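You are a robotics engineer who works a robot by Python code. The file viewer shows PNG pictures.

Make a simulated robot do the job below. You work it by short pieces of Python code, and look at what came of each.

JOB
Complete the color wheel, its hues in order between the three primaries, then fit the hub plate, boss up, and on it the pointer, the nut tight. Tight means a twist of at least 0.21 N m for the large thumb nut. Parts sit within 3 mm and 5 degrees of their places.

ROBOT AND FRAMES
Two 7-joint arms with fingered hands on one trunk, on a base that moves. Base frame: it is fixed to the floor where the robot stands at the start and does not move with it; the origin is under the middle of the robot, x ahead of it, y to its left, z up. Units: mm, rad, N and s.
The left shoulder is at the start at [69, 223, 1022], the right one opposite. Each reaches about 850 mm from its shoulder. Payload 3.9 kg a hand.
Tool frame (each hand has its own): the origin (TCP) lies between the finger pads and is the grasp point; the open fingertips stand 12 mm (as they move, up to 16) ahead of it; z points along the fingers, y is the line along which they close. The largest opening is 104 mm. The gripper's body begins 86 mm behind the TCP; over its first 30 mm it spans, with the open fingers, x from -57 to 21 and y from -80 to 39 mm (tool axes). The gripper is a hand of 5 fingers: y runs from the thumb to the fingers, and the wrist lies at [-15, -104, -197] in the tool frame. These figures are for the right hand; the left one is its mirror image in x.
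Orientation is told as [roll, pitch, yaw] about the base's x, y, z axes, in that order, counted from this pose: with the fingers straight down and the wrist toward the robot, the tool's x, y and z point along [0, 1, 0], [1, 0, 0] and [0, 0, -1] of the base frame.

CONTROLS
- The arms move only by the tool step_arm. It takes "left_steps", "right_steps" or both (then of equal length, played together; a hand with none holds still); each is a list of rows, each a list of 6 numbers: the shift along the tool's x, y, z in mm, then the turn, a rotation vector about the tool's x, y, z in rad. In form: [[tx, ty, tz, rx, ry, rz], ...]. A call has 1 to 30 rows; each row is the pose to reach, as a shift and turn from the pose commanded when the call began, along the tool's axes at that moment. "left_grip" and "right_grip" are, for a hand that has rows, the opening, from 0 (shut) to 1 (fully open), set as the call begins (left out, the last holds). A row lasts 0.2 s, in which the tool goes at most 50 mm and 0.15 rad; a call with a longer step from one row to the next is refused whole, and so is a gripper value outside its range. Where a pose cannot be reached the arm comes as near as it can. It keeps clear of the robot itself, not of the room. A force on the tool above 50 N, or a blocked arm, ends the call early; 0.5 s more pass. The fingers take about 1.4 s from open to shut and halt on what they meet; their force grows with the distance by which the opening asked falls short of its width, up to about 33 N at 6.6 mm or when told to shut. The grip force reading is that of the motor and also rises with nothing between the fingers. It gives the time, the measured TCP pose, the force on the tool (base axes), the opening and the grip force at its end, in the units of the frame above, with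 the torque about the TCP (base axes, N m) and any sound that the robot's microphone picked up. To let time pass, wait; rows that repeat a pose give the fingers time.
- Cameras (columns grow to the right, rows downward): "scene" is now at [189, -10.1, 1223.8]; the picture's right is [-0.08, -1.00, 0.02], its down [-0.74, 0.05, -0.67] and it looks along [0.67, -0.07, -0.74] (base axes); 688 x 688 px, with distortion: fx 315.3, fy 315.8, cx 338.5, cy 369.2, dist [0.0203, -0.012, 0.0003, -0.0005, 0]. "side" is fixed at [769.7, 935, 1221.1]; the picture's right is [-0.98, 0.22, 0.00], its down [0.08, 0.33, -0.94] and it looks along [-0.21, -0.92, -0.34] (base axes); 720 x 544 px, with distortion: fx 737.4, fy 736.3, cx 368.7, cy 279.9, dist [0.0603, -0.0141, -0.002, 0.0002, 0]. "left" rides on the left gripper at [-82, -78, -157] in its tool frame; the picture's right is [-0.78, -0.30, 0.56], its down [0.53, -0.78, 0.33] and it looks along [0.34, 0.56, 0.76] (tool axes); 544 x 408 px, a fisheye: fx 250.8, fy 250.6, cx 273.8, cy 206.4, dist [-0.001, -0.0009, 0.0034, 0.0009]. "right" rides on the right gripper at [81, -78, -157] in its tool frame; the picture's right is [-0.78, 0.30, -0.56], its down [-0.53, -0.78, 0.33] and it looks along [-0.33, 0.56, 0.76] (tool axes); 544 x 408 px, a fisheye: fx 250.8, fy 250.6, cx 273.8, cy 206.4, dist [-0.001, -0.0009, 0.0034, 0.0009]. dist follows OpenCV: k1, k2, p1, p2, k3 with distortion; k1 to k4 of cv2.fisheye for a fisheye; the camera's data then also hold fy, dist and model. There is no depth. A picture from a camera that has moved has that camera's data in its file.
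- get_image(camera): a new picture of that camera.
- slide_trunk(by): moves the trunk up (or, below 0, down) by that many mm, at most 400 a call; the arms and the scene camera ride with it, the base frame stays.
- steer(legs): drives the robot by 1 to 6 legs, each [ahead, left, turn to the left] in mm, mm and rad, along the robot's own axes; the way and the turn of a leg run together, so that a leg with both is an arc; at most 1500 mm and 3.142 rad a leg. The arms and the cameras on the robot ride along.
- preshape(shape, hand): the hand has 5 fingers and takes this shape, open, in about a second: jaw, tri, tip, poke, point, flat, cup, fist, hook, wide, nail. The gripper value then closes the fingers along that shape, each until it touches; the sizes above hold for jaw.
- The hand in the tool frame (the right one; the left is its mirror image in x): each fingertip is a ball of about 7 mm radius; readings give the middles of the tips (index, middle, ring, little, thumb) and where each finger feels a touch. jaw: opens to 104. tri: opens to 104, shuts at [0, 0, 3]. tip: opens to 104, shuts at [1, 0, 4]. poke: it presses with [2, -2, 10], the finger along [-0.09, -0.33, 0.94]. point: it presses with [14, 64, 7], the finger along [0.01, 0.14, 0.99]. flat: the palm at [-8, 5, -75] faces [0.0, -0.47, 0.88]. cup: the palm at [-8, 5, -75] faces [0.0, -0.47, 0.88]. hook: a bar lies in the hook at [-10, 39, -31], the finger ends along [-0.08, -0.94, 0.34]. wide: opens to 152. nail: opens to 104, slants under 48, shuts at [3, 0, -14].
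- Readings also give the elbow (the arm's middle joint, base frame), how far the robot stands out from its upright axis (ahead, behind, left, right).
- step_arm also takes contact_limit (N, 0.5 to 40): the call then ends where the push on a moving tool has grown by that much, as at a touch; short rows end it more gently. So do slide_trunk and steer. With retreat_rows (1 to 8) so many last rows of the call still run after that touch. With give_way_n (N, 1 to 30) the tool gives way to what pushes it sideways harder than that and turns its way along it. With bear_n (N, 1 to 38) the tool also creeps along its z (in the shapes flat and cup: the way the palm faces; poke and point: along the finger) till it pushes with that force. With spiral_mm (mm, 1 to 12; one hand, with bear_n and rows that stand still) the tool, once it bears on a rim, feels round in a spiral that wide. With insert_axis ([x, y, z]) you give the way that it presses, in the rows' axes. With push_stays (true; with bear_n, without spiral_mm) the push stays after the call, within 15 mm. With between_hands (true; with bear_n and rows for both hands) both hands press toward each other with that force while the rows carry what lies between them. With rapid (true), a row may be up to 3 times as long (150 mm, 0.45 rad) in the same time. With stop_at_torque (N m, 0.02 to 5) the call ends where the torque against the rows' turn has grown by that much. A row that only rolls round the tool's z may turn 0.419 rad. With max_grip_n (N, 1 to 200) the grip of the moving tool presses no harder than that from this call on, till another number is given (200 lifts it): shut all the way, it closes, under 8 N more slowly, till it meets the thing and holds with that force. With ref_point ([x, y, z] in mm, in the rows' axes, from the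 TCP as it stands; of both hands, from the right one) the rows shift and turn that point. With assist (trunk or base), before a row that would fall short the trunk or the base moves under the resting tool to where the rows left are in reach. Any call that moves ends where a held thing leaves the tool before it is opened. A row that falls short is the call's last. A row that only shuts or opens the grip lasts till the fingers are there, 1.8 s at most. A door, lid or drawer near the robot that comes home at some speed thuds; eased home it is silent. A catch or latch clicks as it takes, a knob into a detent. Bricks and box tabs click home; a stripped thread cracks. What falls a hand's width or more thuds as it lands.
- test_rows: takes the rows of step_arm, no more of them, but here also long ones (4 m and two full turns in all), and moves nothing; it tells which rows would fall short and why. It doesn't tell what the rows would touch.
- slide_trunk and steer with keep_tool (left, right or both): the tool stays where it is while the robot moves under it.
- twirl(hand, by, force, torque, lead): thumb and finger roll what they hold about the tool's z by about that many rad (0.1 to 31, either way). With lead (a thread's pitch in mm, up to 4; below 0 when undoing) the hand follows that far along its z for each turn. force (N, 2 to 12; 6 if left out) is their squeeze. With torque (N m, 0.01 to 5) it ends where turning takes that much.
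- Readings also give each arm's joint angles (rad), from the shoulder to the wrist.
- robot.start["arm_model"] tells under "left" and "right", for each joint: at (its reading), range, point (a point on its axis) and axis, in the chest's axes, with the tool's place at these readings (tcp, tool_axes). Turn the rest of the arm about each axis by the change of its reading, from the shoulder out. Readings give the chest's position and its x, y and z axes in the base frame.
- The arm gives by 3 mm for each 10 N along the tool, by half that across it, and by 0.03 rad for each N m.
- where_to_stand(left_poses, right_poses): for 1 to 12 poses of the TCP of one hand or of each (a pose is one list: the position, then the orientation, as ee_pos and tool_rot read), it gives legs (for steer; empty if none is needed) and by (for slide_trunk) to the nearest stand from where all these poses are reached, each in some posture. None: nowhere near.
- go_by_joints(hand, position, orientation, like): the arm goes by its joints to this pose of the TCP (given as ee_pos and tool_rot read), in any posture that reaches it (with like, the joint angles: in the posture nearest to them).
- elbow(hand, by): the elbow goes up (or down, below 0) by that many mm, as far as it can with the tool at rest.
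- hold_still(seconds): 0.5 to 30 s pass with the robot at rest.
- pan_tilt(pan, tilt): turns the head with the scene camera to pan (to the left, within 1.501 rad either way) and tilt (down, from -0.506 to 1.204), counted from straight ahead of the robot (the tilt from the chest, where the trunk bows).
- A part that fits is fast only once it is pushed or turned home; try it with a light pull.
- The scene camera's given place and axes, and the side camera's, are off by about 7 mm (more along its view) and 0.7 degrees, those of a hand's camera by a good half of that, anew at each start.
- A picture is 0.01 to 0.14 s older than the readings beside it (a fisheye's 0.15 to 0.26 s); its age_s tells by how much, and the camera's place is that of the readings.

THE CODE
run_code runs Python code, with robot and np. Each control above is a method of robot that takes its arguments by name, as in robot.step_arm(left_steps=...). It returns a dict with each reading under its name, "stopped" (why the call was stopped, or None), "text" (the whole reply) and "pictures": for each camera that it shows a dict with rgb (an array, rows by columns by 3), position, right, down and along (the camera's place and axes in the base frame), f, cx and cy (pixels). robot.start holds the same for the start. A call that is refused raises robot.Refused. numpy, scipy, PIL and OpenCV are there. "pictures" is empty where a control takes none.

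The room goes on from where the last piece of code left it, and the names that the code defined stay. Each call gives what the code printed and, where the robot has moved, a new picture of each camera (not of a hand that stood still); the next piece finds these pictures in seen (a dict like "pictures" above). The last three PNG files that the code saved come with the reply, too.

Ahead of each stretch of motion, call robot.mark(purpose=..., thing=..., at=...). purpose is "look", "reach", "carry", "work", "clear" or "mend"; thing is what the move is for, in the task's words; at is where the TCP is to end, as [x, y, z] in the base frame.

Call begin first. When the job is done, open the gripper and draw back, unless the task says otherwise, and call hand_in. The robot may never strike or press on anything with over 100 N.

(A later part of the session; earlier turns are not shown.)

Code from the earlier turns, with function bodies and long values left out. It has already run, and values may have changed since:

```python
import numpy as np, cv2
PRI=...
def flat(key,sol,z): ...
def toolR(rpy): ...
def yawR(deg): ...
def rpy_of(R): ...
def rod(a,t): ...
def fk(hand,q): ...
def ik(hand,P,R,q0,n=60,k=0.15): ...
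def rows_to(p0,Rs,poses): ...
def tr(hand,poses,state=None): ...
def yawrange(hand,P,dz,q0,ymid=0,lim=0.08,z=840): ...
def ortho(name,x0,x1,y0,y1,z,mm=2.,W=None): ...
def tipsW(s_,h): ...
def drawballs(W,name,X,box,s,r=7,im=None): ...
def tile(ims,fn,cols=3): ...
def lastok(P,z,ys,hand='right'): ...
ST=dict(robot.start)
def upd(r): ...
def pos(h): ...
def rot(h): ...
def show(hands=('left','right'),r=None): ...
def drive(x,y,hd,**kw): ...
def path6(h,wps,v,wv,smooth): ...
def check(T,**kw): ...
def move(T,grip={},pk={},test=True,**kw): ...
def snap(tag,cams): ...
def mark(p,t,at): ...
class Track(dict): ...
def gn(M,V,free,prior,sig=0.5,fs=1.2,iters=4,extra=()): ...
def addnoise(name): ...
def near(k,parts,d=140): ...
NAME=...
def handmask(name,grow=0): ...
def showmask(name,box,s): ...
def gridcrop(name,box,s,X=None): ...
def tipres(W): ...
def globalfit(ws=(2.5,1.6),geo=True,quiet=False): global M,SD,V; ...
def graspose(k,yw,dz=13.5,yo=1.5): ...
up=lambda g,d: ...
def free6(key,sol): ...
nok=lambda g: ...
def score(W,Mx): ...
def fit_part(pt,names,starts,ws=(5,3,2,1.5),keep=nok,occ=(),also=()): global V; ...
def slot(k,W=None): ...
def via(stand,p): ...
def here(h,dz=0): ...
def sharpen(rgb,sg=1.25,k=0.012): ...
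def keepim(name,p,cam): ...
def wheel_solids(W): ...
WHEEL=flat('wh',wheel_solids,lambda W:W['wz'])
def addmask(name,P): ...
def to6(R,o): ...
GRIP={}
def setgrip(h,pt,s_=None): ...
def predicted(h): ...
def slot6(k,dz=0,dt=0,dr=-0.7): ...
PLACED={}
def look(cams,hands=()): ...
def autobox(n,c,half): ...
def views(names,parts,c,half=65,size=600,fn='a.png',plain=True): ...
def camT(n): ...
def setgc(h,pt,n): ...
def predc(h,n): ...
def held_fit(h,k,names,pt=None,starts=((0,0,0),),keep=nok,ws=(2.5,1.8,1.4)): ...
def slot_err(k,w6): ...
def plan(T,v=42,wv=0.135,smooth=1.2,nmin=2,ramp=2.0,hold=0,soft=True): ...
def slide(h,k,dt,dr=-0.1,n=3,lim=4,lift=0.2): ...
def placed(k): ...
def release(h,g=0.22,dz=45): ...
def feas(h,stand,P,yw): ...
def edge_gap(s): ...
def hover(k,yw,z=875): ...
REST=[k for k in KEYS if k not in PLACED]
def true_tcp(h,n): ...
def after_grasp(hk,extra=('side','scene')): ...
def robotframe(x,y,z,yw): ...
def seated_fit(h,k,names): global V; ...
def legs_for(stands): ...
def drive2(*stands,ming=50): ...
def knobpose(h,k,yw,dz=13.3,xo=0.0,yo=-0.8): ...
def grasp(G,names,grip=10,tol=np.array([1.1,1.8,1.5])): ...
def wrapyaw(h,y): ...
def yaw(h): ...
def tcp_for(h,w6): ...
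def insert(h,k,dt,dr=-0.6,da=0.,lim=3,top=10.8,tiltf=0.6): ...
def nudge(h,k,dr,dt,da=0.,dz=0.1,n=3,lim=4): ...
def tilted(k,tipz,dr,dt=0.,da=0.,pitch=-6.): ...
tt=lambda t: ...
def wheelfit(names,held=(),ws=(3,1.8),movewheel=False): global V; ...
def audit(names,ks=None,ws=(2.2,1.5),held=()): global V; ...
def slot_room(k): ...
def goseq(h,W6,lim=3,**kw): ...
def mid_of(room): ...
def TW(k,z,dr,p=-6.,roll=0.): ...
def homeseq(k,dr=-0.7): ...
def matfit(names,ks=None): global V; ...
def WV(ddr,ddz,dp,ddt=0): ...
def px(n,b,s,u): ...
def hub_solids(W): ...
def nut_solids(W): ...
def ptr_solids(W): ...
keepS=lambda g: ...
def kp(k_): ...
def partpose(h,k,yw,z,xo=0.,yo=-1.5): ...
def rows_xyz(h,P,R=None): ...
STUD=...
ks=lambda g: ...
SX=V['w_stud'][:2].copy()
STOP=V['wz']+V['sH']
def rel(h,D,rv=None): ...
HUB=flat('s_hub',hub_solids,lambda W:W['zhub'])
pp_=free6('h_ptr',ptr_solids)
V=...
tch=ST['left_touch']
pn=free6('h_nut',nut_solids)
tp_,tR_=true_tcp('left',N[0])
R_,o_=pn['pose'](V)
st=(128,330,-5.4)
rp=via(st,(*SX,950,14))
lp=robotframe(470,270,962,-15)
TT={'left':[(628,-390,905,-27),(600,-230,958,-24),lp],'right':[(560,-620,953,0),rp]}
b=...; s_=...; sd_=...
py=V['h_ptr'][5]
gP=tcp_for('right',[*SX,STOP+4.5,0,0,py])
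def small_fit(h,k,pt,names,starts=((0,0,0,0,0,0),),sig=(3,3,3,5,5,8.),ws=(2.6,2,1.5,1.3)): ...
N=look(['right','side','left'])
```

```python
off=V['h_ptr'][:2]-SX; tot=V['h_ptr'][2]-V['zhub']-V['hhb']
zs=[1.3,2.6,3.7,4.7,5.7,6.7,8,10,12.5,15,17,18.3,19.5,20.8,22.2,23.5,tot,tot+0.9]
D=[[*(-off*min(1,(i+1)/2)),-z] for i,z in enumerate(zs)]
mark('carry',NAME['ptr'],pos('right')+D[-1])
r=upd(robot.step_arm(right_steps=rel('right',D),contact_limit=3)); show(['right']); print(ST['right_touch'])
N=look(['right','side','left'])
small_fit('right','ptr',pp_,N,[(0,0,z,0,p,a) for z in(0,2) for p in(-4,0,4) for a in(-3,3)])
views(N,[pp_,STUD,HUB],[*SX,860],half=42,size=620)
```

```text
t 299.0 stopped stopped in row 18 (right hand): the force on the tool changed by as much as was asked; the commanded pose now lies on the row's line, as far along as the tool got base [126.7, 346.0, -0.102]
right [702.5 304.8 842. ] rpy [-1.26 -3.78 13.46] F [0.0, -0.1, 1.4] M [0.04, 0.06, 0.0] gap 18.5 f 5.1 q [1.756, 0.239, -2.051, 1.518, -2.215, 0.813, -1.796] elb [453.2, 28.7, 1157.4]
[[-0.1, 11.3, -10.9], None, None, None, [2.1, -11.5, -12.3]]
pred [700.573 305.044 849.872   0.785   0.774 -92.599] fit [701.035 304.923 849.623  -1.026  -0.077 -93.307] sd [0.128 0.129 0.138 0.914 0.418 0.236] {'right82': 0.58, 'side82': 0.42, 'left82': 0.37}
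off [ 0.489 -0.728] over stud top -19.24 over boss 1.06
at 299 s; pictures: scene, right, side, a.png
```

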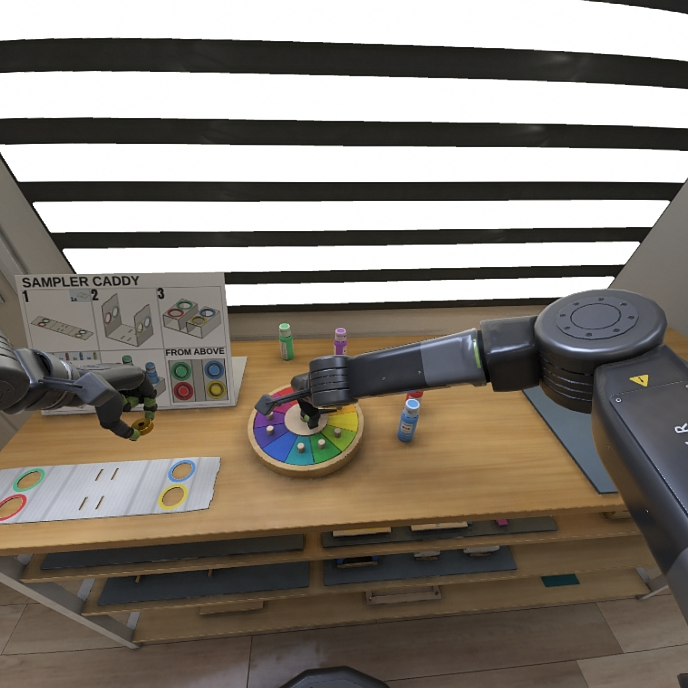

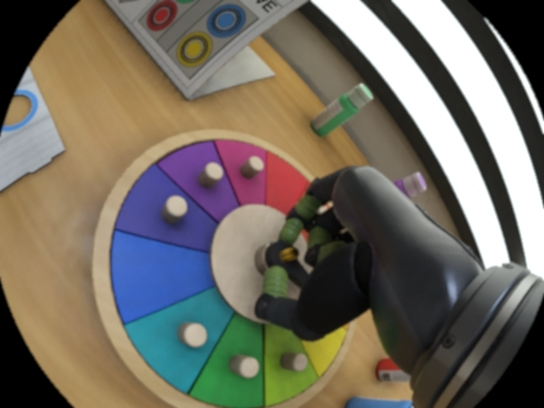

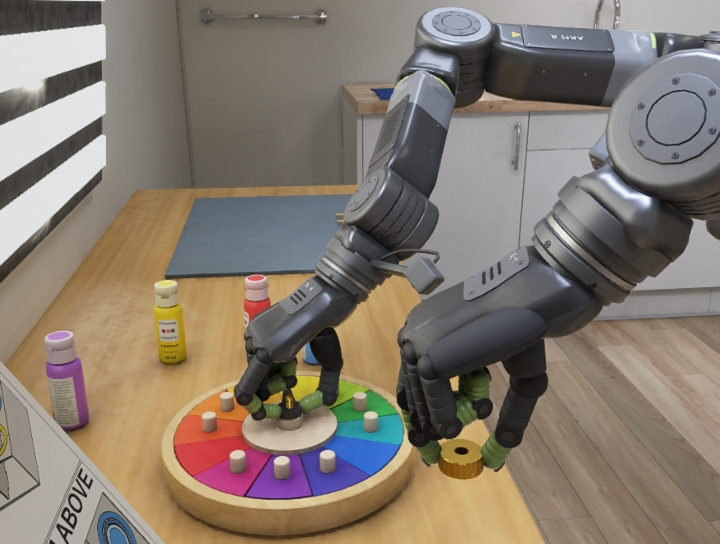

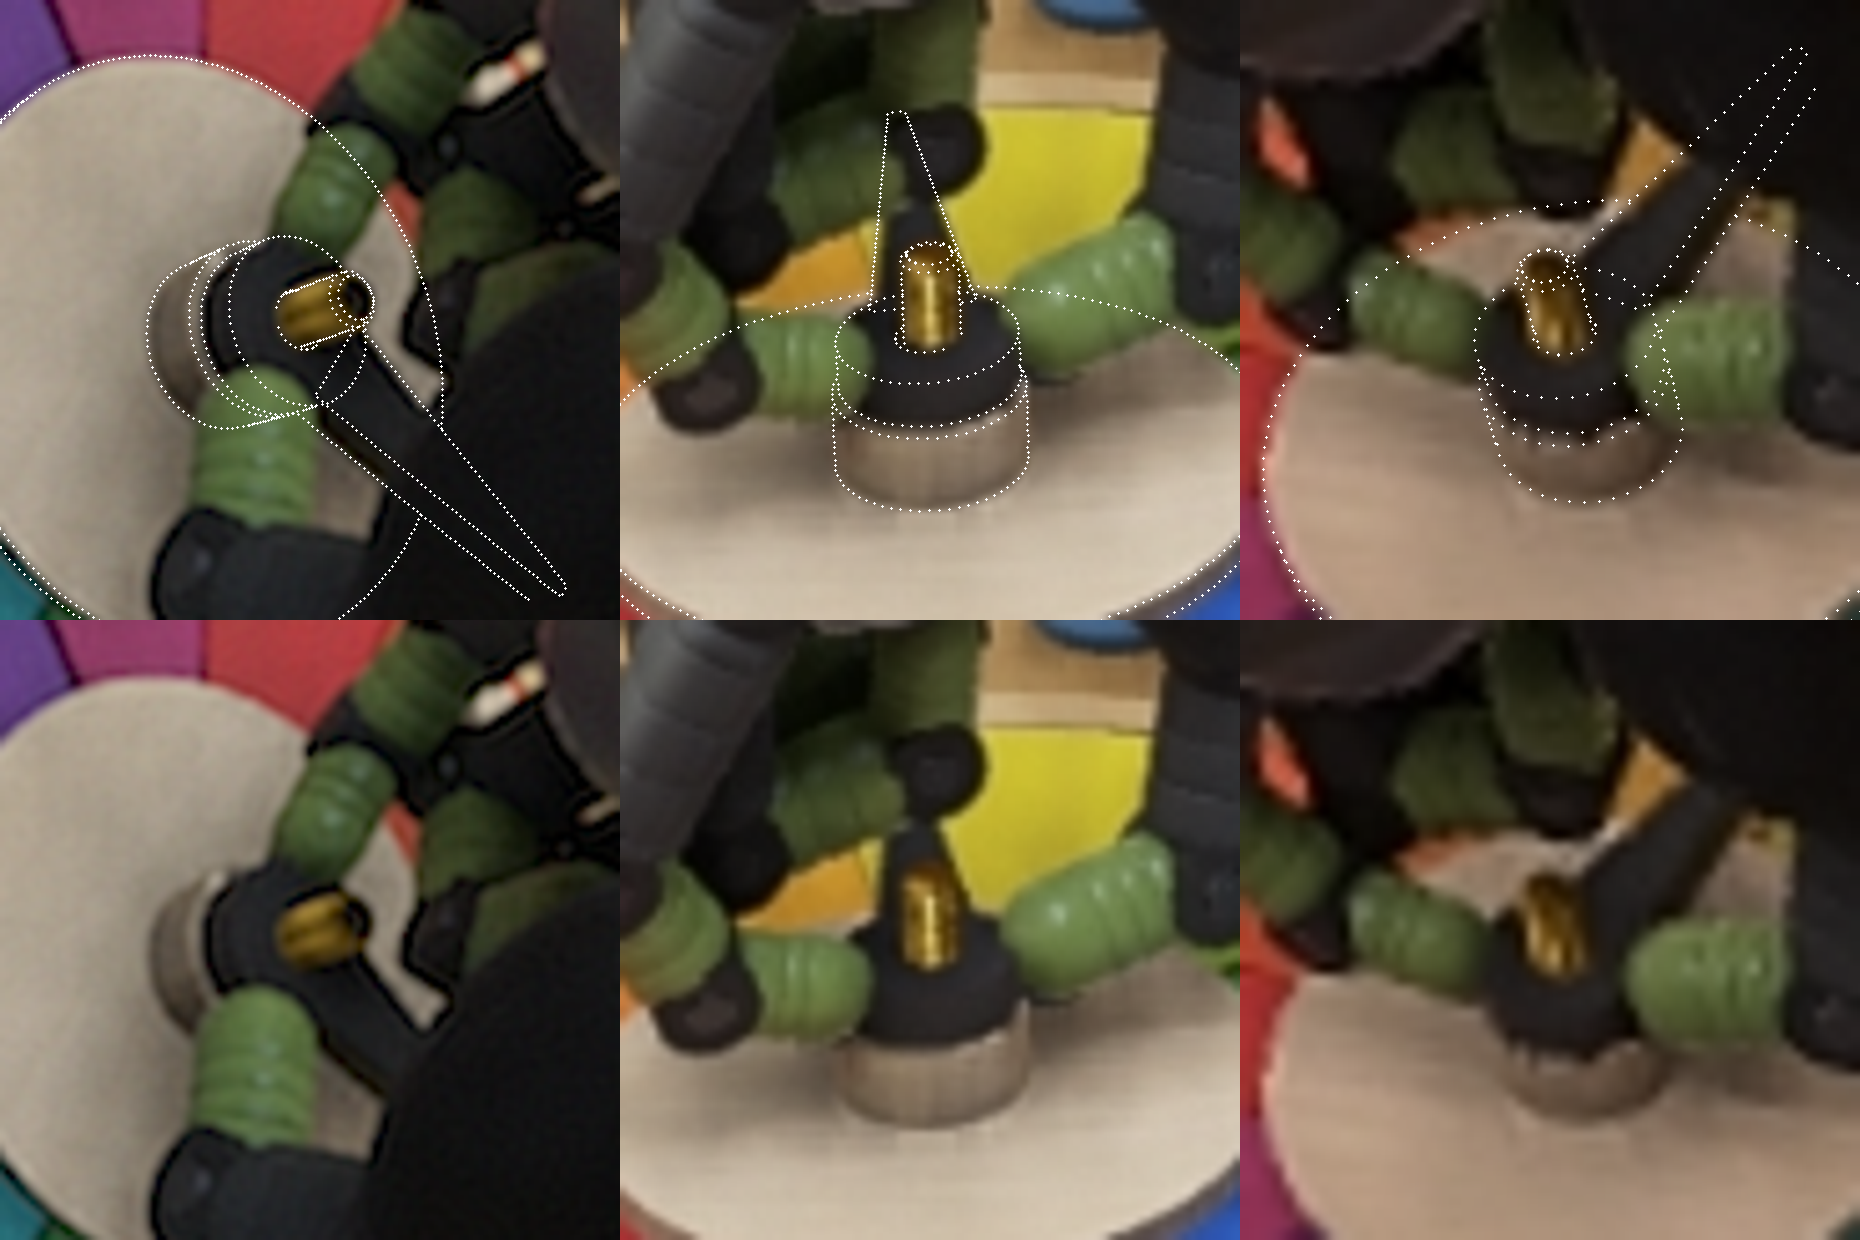

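```python
mark('clear',NAME['ptr'],pos('right')+[0,0,55])
D=[[0,0,z] for z in(0,0,0.5,5,18,38,55)]
r=upd(robot.step_arm(right_steps=rel('right',D),right_grip=0.35)); show(['right'])
N=look(['right','side','left'])
wheelfit(N,[HUB,pp_],ws=(4,2.5,1.6))
b=V['h_ptr'].copy(); b[2:5]=[V['zhub']+V['hhb'],0,0]; PRI['h_ptr']=(b,np.array([2,2,2,4,4,8.]))
s_,sd_,Mx=fit_part(pp_,N,[b+[0,0,0,0,p,a] for p in(0,3) for a in(-5,0,5)],ws=(2.6,2,1.5,1.3),keep=kp('ptr'),occ=[WHEEL,HUB])
print(V['h_ptr'],sd_,{m['name']:round(float(score(V,[m])),2) for m in Mx},V['h_ptr'][:2]-SX,V['h_ptr'][2]-V['zhub']-V['hhb'])
views(N,[pp_,STUD,HUB],[*(SX-[0,15]),855],half=55,size=620)
print(ST['left_fingertips'],ST['left_touch'],ST['left_finger_gap'])
```

```text
t 301.7 stopped None base [126.7, 346.0, -0.102]
right [703.1 302.4 897.4] rpy [-1.26 -3.78 13.46] F [-0.3, 0.2, 0.4] M [0.03, -0.01, 0.02] gap 36.4 f 0.1 q [1.861, 0.267, -2.007, 1.564, -2.086, 0.86, -1.876] elb [446.5, 20.2, 1193.7]
[700.862 304.967 849.677  -0.406   0.563 -93.086] [0.087 0.113 0.112 0.642 0.25  0.136] {'right83': 0.48, 'side83': 0.68, 'left83': 0.74} [ 0.316 -0.684] 1.1108508673142925
[[0.4, 18.6, 2.8], [9.6, -1.9, -58.5], [24.5, -4.3, -65.1], [36.7, -4.6, -70.3], [-0.3, -18.9, 2.7]] [[0.1, 14.2, 3.3], None, None, None, [0.2, -13.0, 3.3]] 23.9
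at 302 s; pictures: scene, right, side, a.png
```

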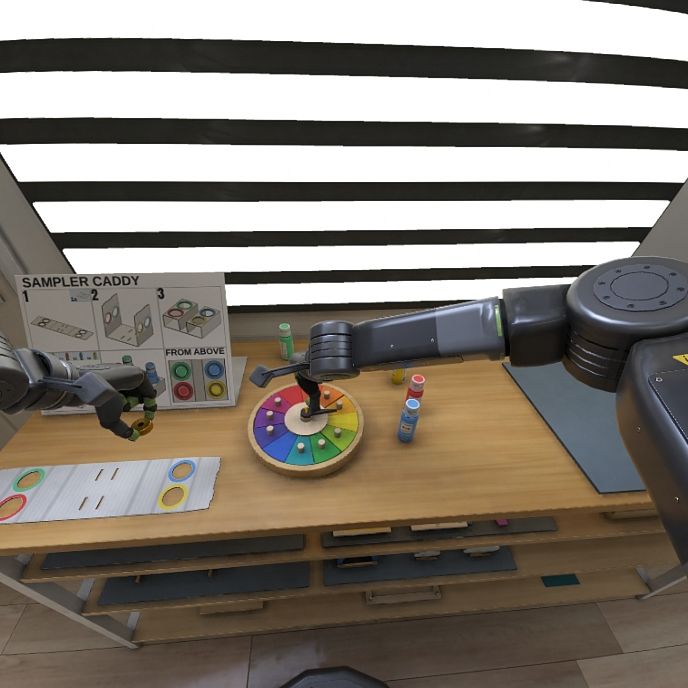

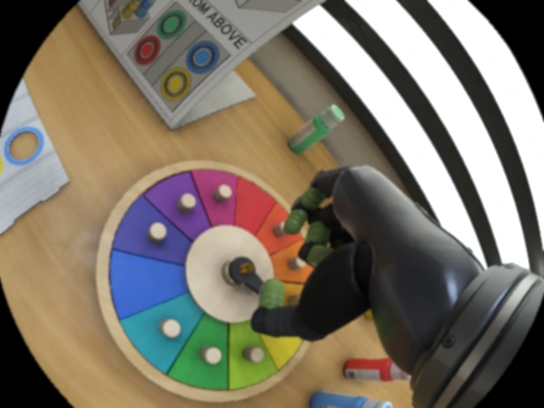

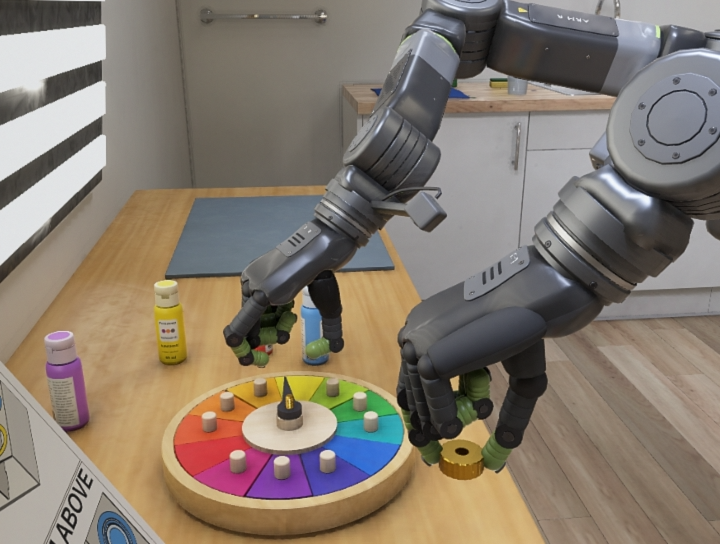

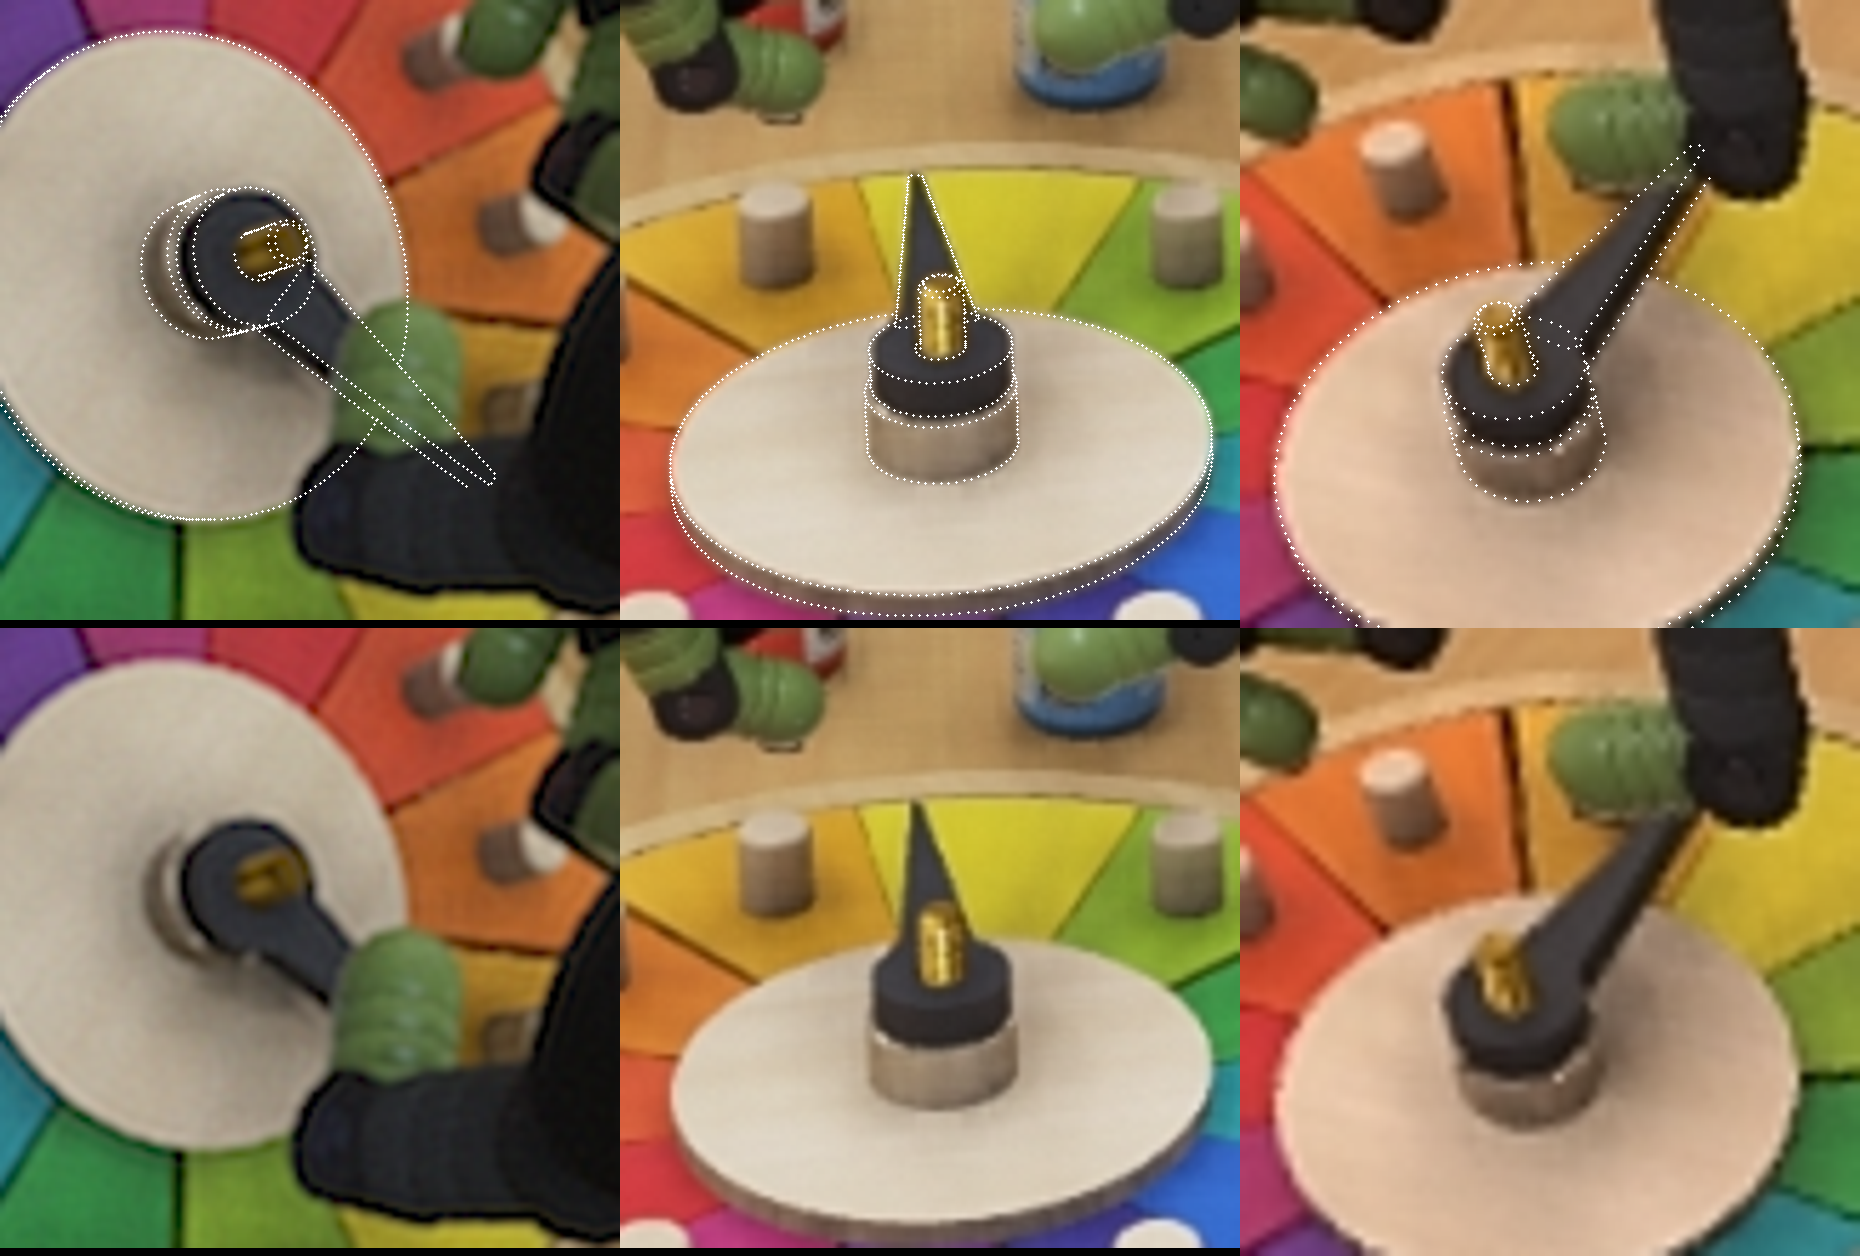

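```python
V['s_ptr']=V['h_ptr'][[0,1,5]].copy(); V['zptr']=V['h_ptr'][2]; PTR=flat('s_ptr',ptr_solids,lambda W:W['zptr']); PTOP=V['zptr']+V['ph']
b=predc('left',N[2]); V['h_nut']=b.copy(); PRI['h_nut']=(b,np.array([3,3,3,4,4,.01]))
s_,sd_,Mx=fit_part(pn,[N[2],N[1]],[b,b+[0,0,1.5,0,0,0]],ws=(3,2.2,1.6,1.3),keep=kp('nut')); print(b,V['h_nut'],sd_,{m['name']:round(float(score(V,[m])),2) for m in Mx})
views([N[2],N[1]],[pn],V['h_nut'][:3]+[0,0,6],half=32,size=620)
```

```text
[623.293 563.265 948.57   -0.584  -1.366   7.495] [622.895 563.571 948.597   0.217  -1.049   7.495] [0.089 0.092 0.063 0.376 0.42  0.01 ] {'left83': 0.6, 'side83': 0.57}
at 302 s; pictures: a.png
```

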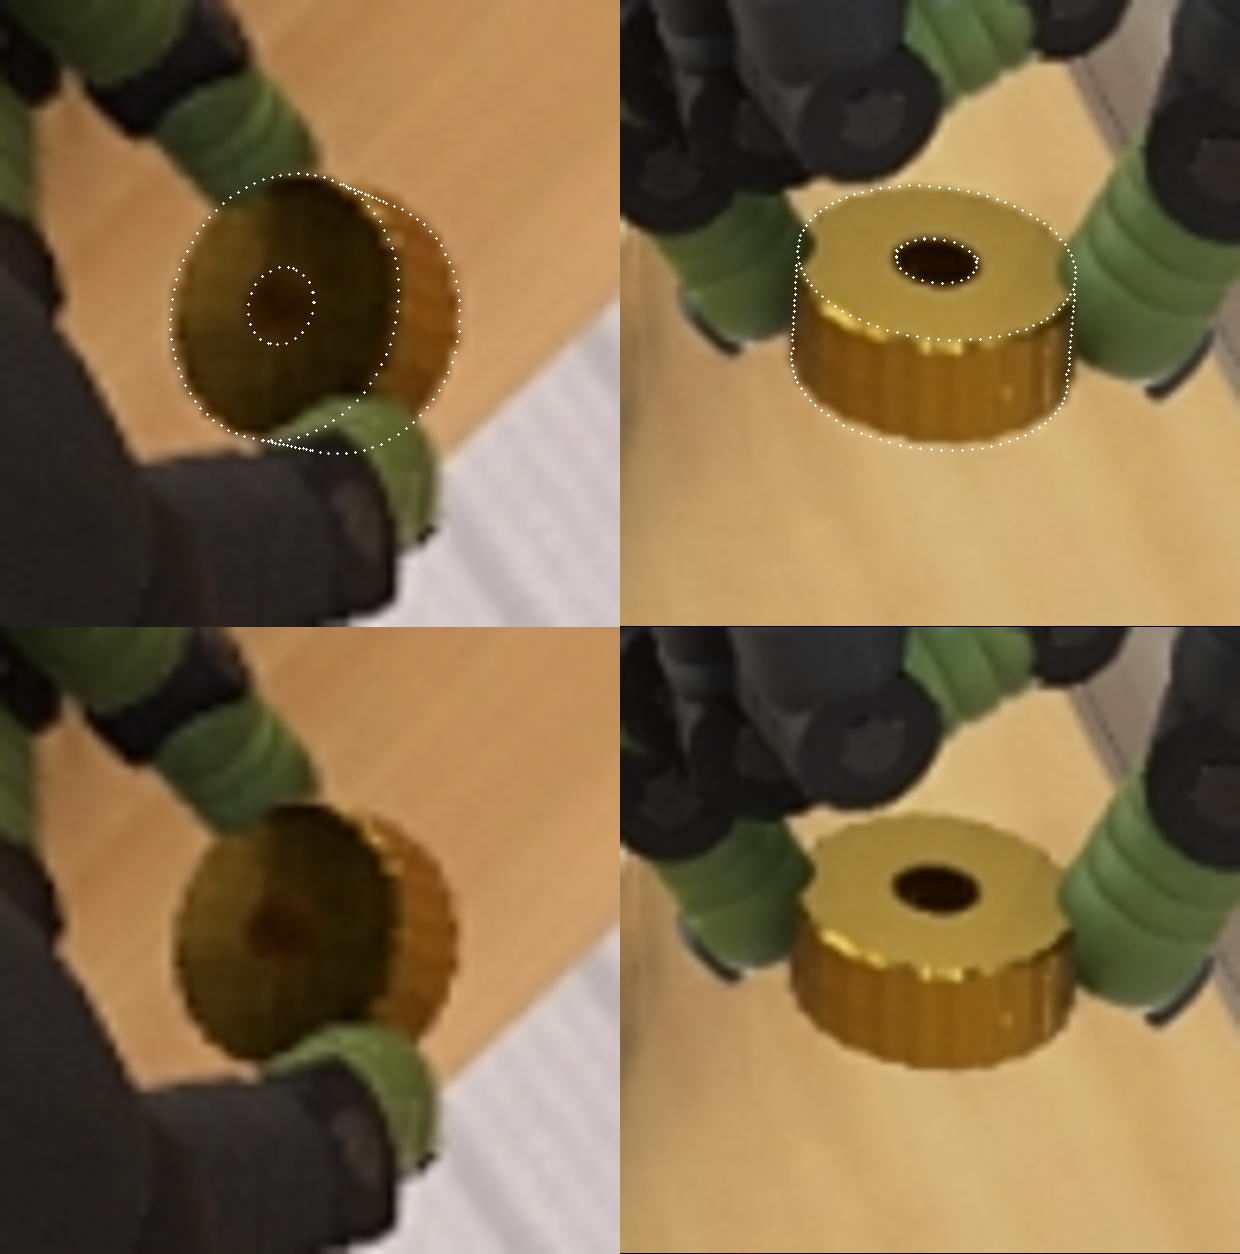

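```python
setgrip('left',pn); setgc('left',pn,N[2]); print(GRIP['left'])
Rn=yawR(-25); pN=np.r_[SX,STOP+4.2]-Rn@GRIP['left'][1]; gN=np.r_[pN,0,0,-25]; print(gN)
TT={'right':[(692,280,935,-0.6,-2,13),(640,170,955,0,0,12),(590,70,955,0,0,10)],
    'left':[(635,510,960,0,0,-22),(690,345,945,0,0,-24.5),gN+[0,0,20,0,0,0],gN]}
print(check(TT))
mark('carry',NAME['nut'],gN)
move(TT,pk=dict(hold=1,v=34)); show(['left','right'])
def small_fit(h,k,pt,names,starts=((0,0,0,0,0,0),),sig=(3,3,3,4,4,.01),ws=(2.6,2,1.5,1.3),b=None):
    key='h_'+k; V[key]=predc(h,names[0]) if b is None else b.copy(); wheelfit(names,[HUB,PTR,pt],ws=(4,2.5,1.6))
    b=predc(h,names[0]) if b is None else b; V[key]=b.copy(); PRI[key]=(b,np.array(sig))
    s_,sd_,Mx=fit_part(pt,names,[b+np.array(s) for s in starts],ws=ws,keep=kp(k),occ=[WHEEL,HUB,PTR])
    print('pred',b,'fit',V[key],'sd',sd_,{m['name']:round(float(score(V,[m])),2) for m in Mx})
    print('off',V[key][:2]-SX,'over stud top',round(V[key][2]-STOP,2),'over pointer',round(V[key][2]-PTOP,2))
    setgrip(h,pt); setgc(h,pt,names[0])
N=look(['left','side','right'])
small_fit('left','nut',pn,N,[(0,0,z,0,0,0) for z in(-1,0,1)])
views(N,[pn,STUD,HUB,PTR],[*SX,870],half=38,size=620)
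```

```text
(array([[ 0.473,  0.881, -0.012],
       [ 0.881, -0.473, -0.011],
       [-0.016, -0.005, -1.   ]]), array([-1.035,  0.135, 12.603]))
[700.861 306.647 885.662   0.      0.    -25.   ]
every row is in reach
t 305.4 stopped None base [126.7, 346.0, -0.102]
left [699.3 305.9 885.5] rpy [  0.23   0.17 -24.98] F [-0.2, -0.2, -1.0] M [0.01, 0.0, -0.01] gap 23.6 f 10.0 q [1.632, 0.408, -1.71, 1.571, 1.016, -1.03, 1.018] elb [502.7, 642.4, 1127.9]
right [589.7  70.3 954.3] rpy [ 0.17 -0.34 10.26] F [-0.7, -0.3, -0.5] M [0.02, -0.01, -0.04] gap 36.4 f 0.1 q [2.121, 1.047, -2.087, 2.065, -1.904, 0.899, -2.262] elb [272.5, -167.6, 1206.0]
pred [700.491 306.167 873.519   0.672  -0.763   3.215] fit [700.982 305.667 873.139   0.702   0.066   3.215] sd [0.111 0.104 0.071 0.456 0.498 0.01 ] {'left84': 0.67, 'side84': 0.68, 'right84': 0.55}
off [0.435 0.015] over stud top 4.28 over pointer 17.05
at 305 s; pictures: scene, right, left, side, a.png
```

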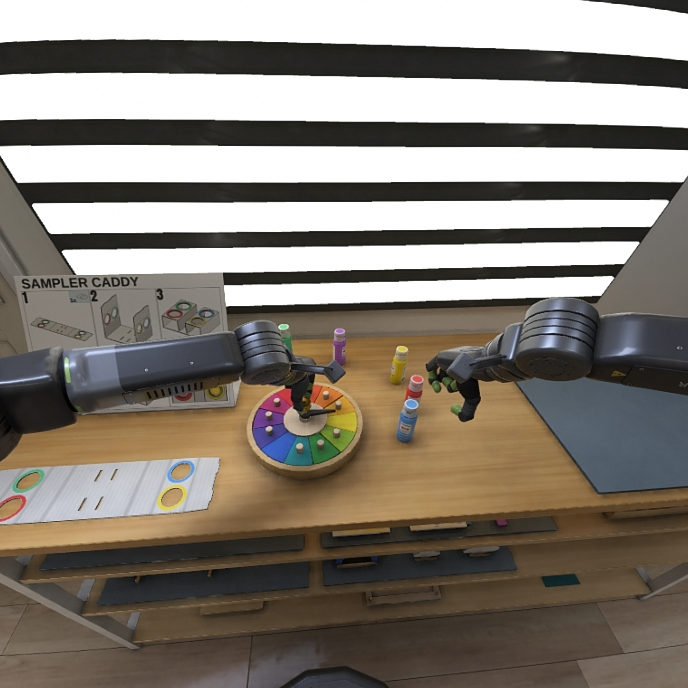

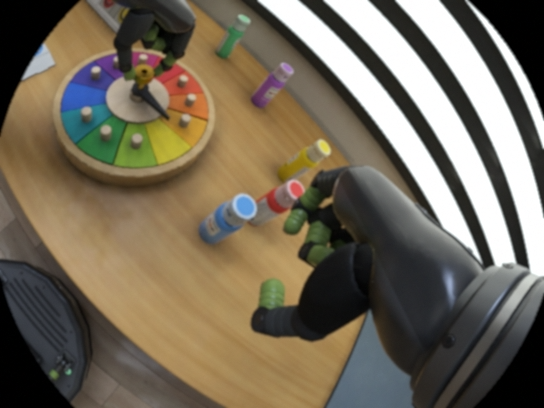

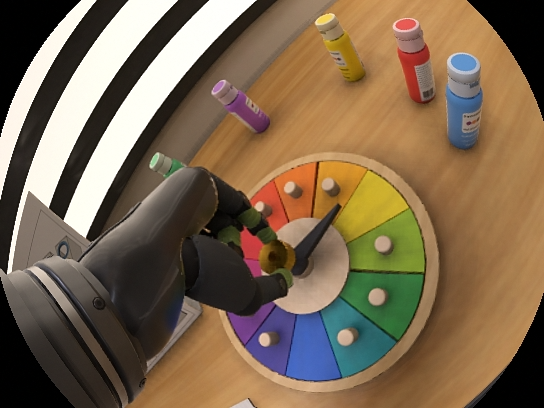

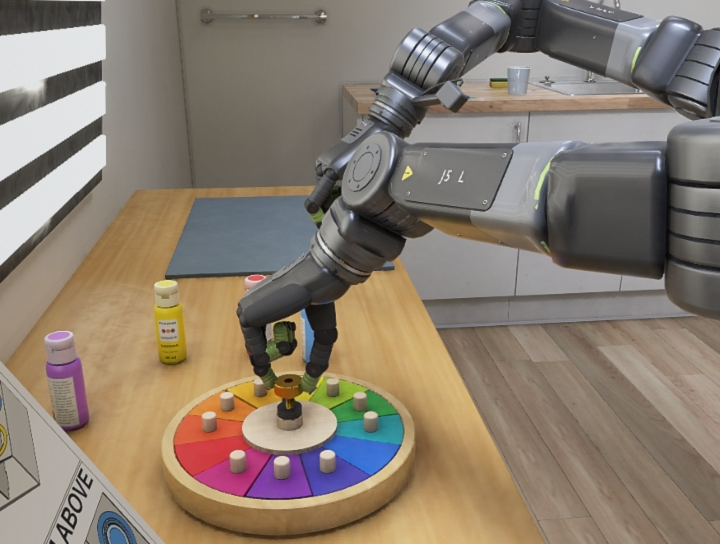

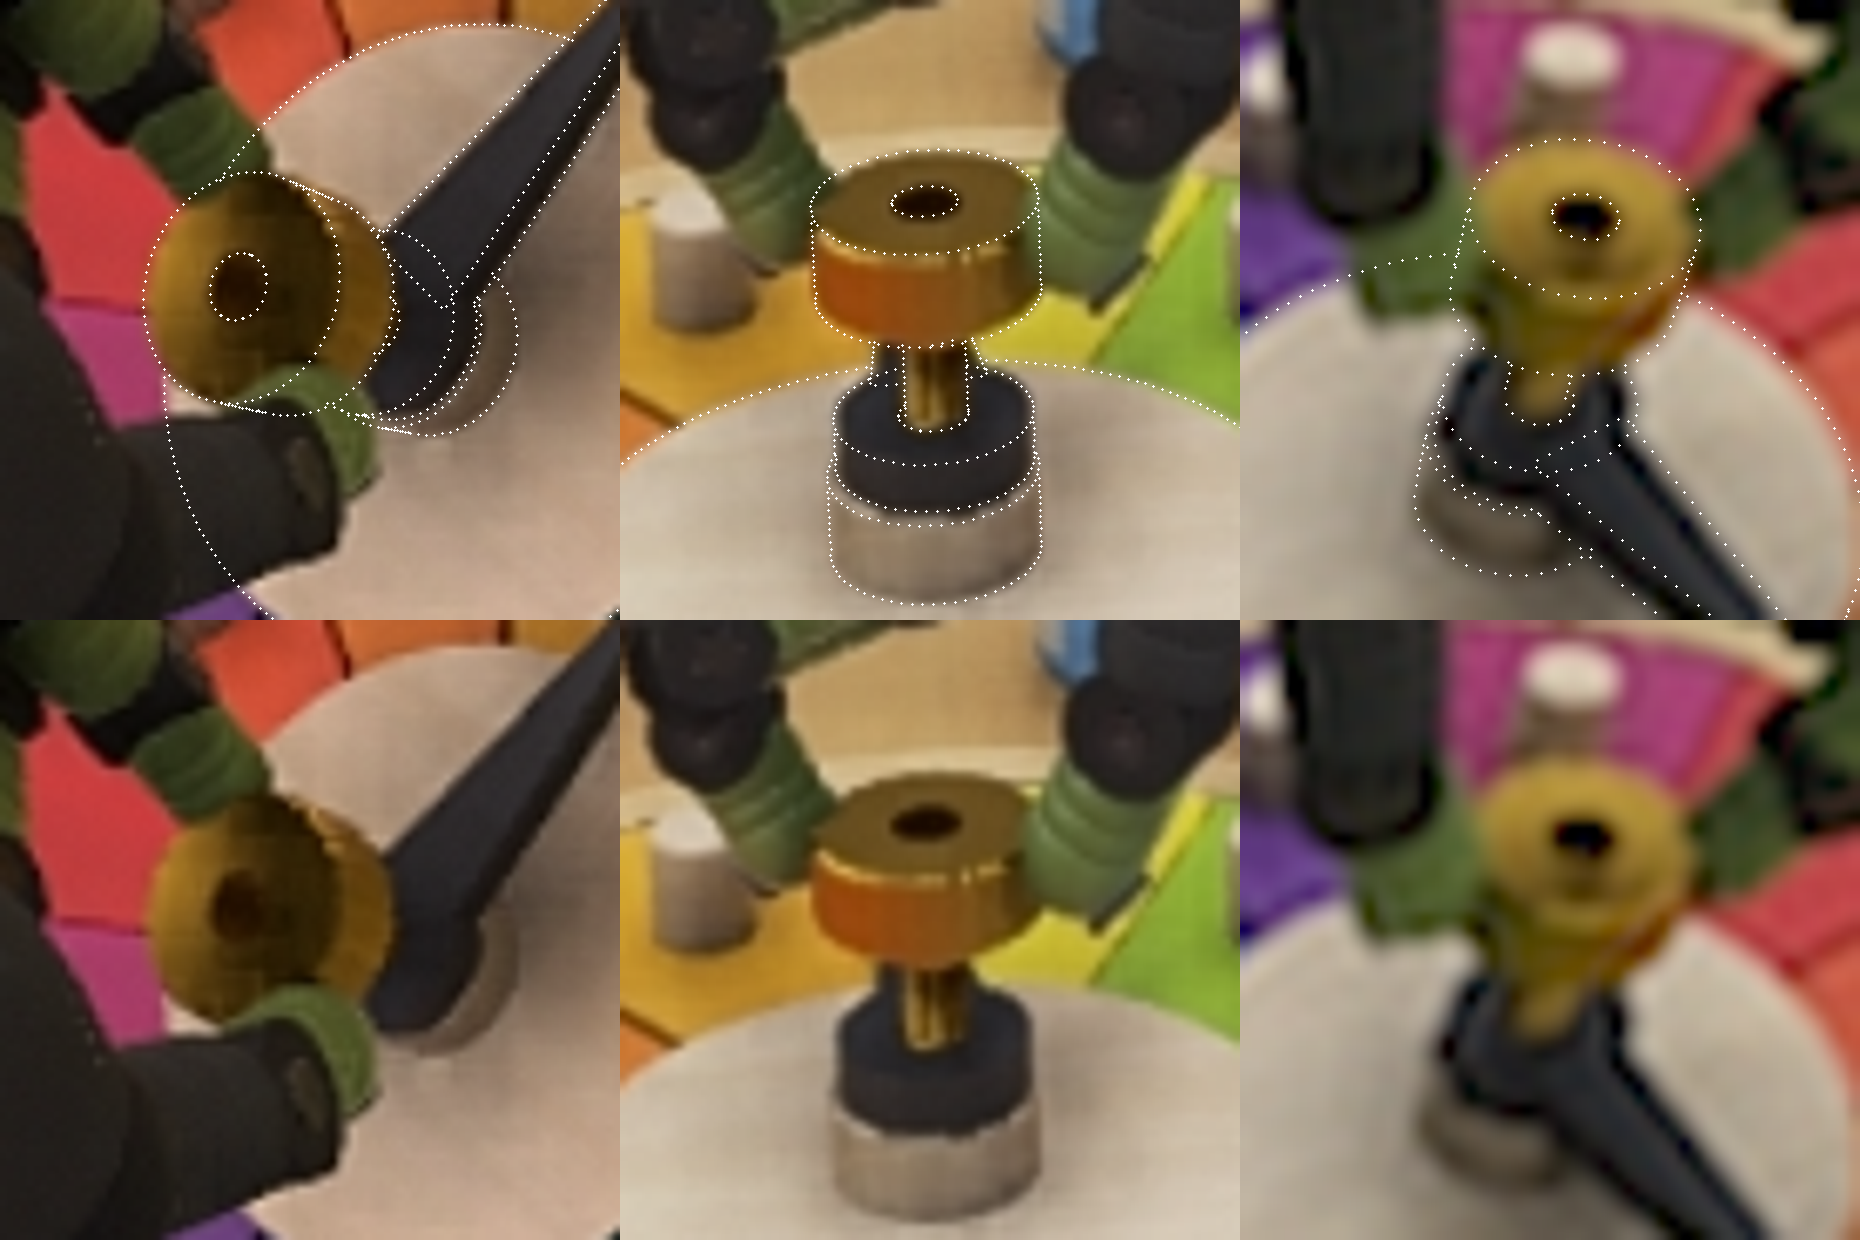

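```python
off=V['h_nut'][:2]-SX
zs=[1.3,2.5,3.5,4.4,5.3,6.2,7.1,8,8.9,9.8,10.8,11.8,12.8,13.8,14.8]
D=[[*(-off*min(1,(i+1)/2)),-z] for i,z in enumerate(zs)]
mark('carry',NAME['nut'],pos('left')+[0,0,-7])
r=upd(robot.step_arm(left_steps=rel('left',D),contact_limit=3)); show(['left']); print(ST['left_touch'])
print([l for l in r['text'].split('\n') if 'sound' in l or 'hear' in l or 'click' in l])
N=look(['left','side','right'])
small_fit('left','nut',pn,N,[(0,0,z,0,0,0) for z in(-1,0,1)])
views(N,[pn,STUD,HUB,PTR],[*SX,868],half=38,size=620)
```

```text
t 308.8 stopped stopped in row 14 (left hand): the force on the tool changed by as much as was asked; the commanded pose now lies on the row's line, as far along as the tool got base [126.7, 346.0, -0.102]
left [700.4 305.7 875.4] rpy [  0.23   0.17 -24.98] F [-0.6, 1.1, 1.5] M [0.0, -0.01, 0.01] gap 23.8 f 9.6 q [1.611, 0.405, -1.714, 1.566, 0.995, -1.019, 1.025] elb [501.7, 644.1, 1122.8]
[[-0.2, 13.8, 3.9], None, None, None, [-1.1, -12.9, 3.5]]
[]
pred [700.795 305.401 862.723   0.727   0.026   3.2  ] fit [700.723 305.391 863.435   0.556  -0.935   3.2  ] sd [0.11  0.108 0.073 0.497 0.538 0.01 ] {'left85': 0.69, 'side85': 0.68, 'right85': 0.54}
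off [ 0.177 -0.26 ] over stud top -5.42 over pointer 7.35
at 309 s; pictures: scene, left, side, a.png
```

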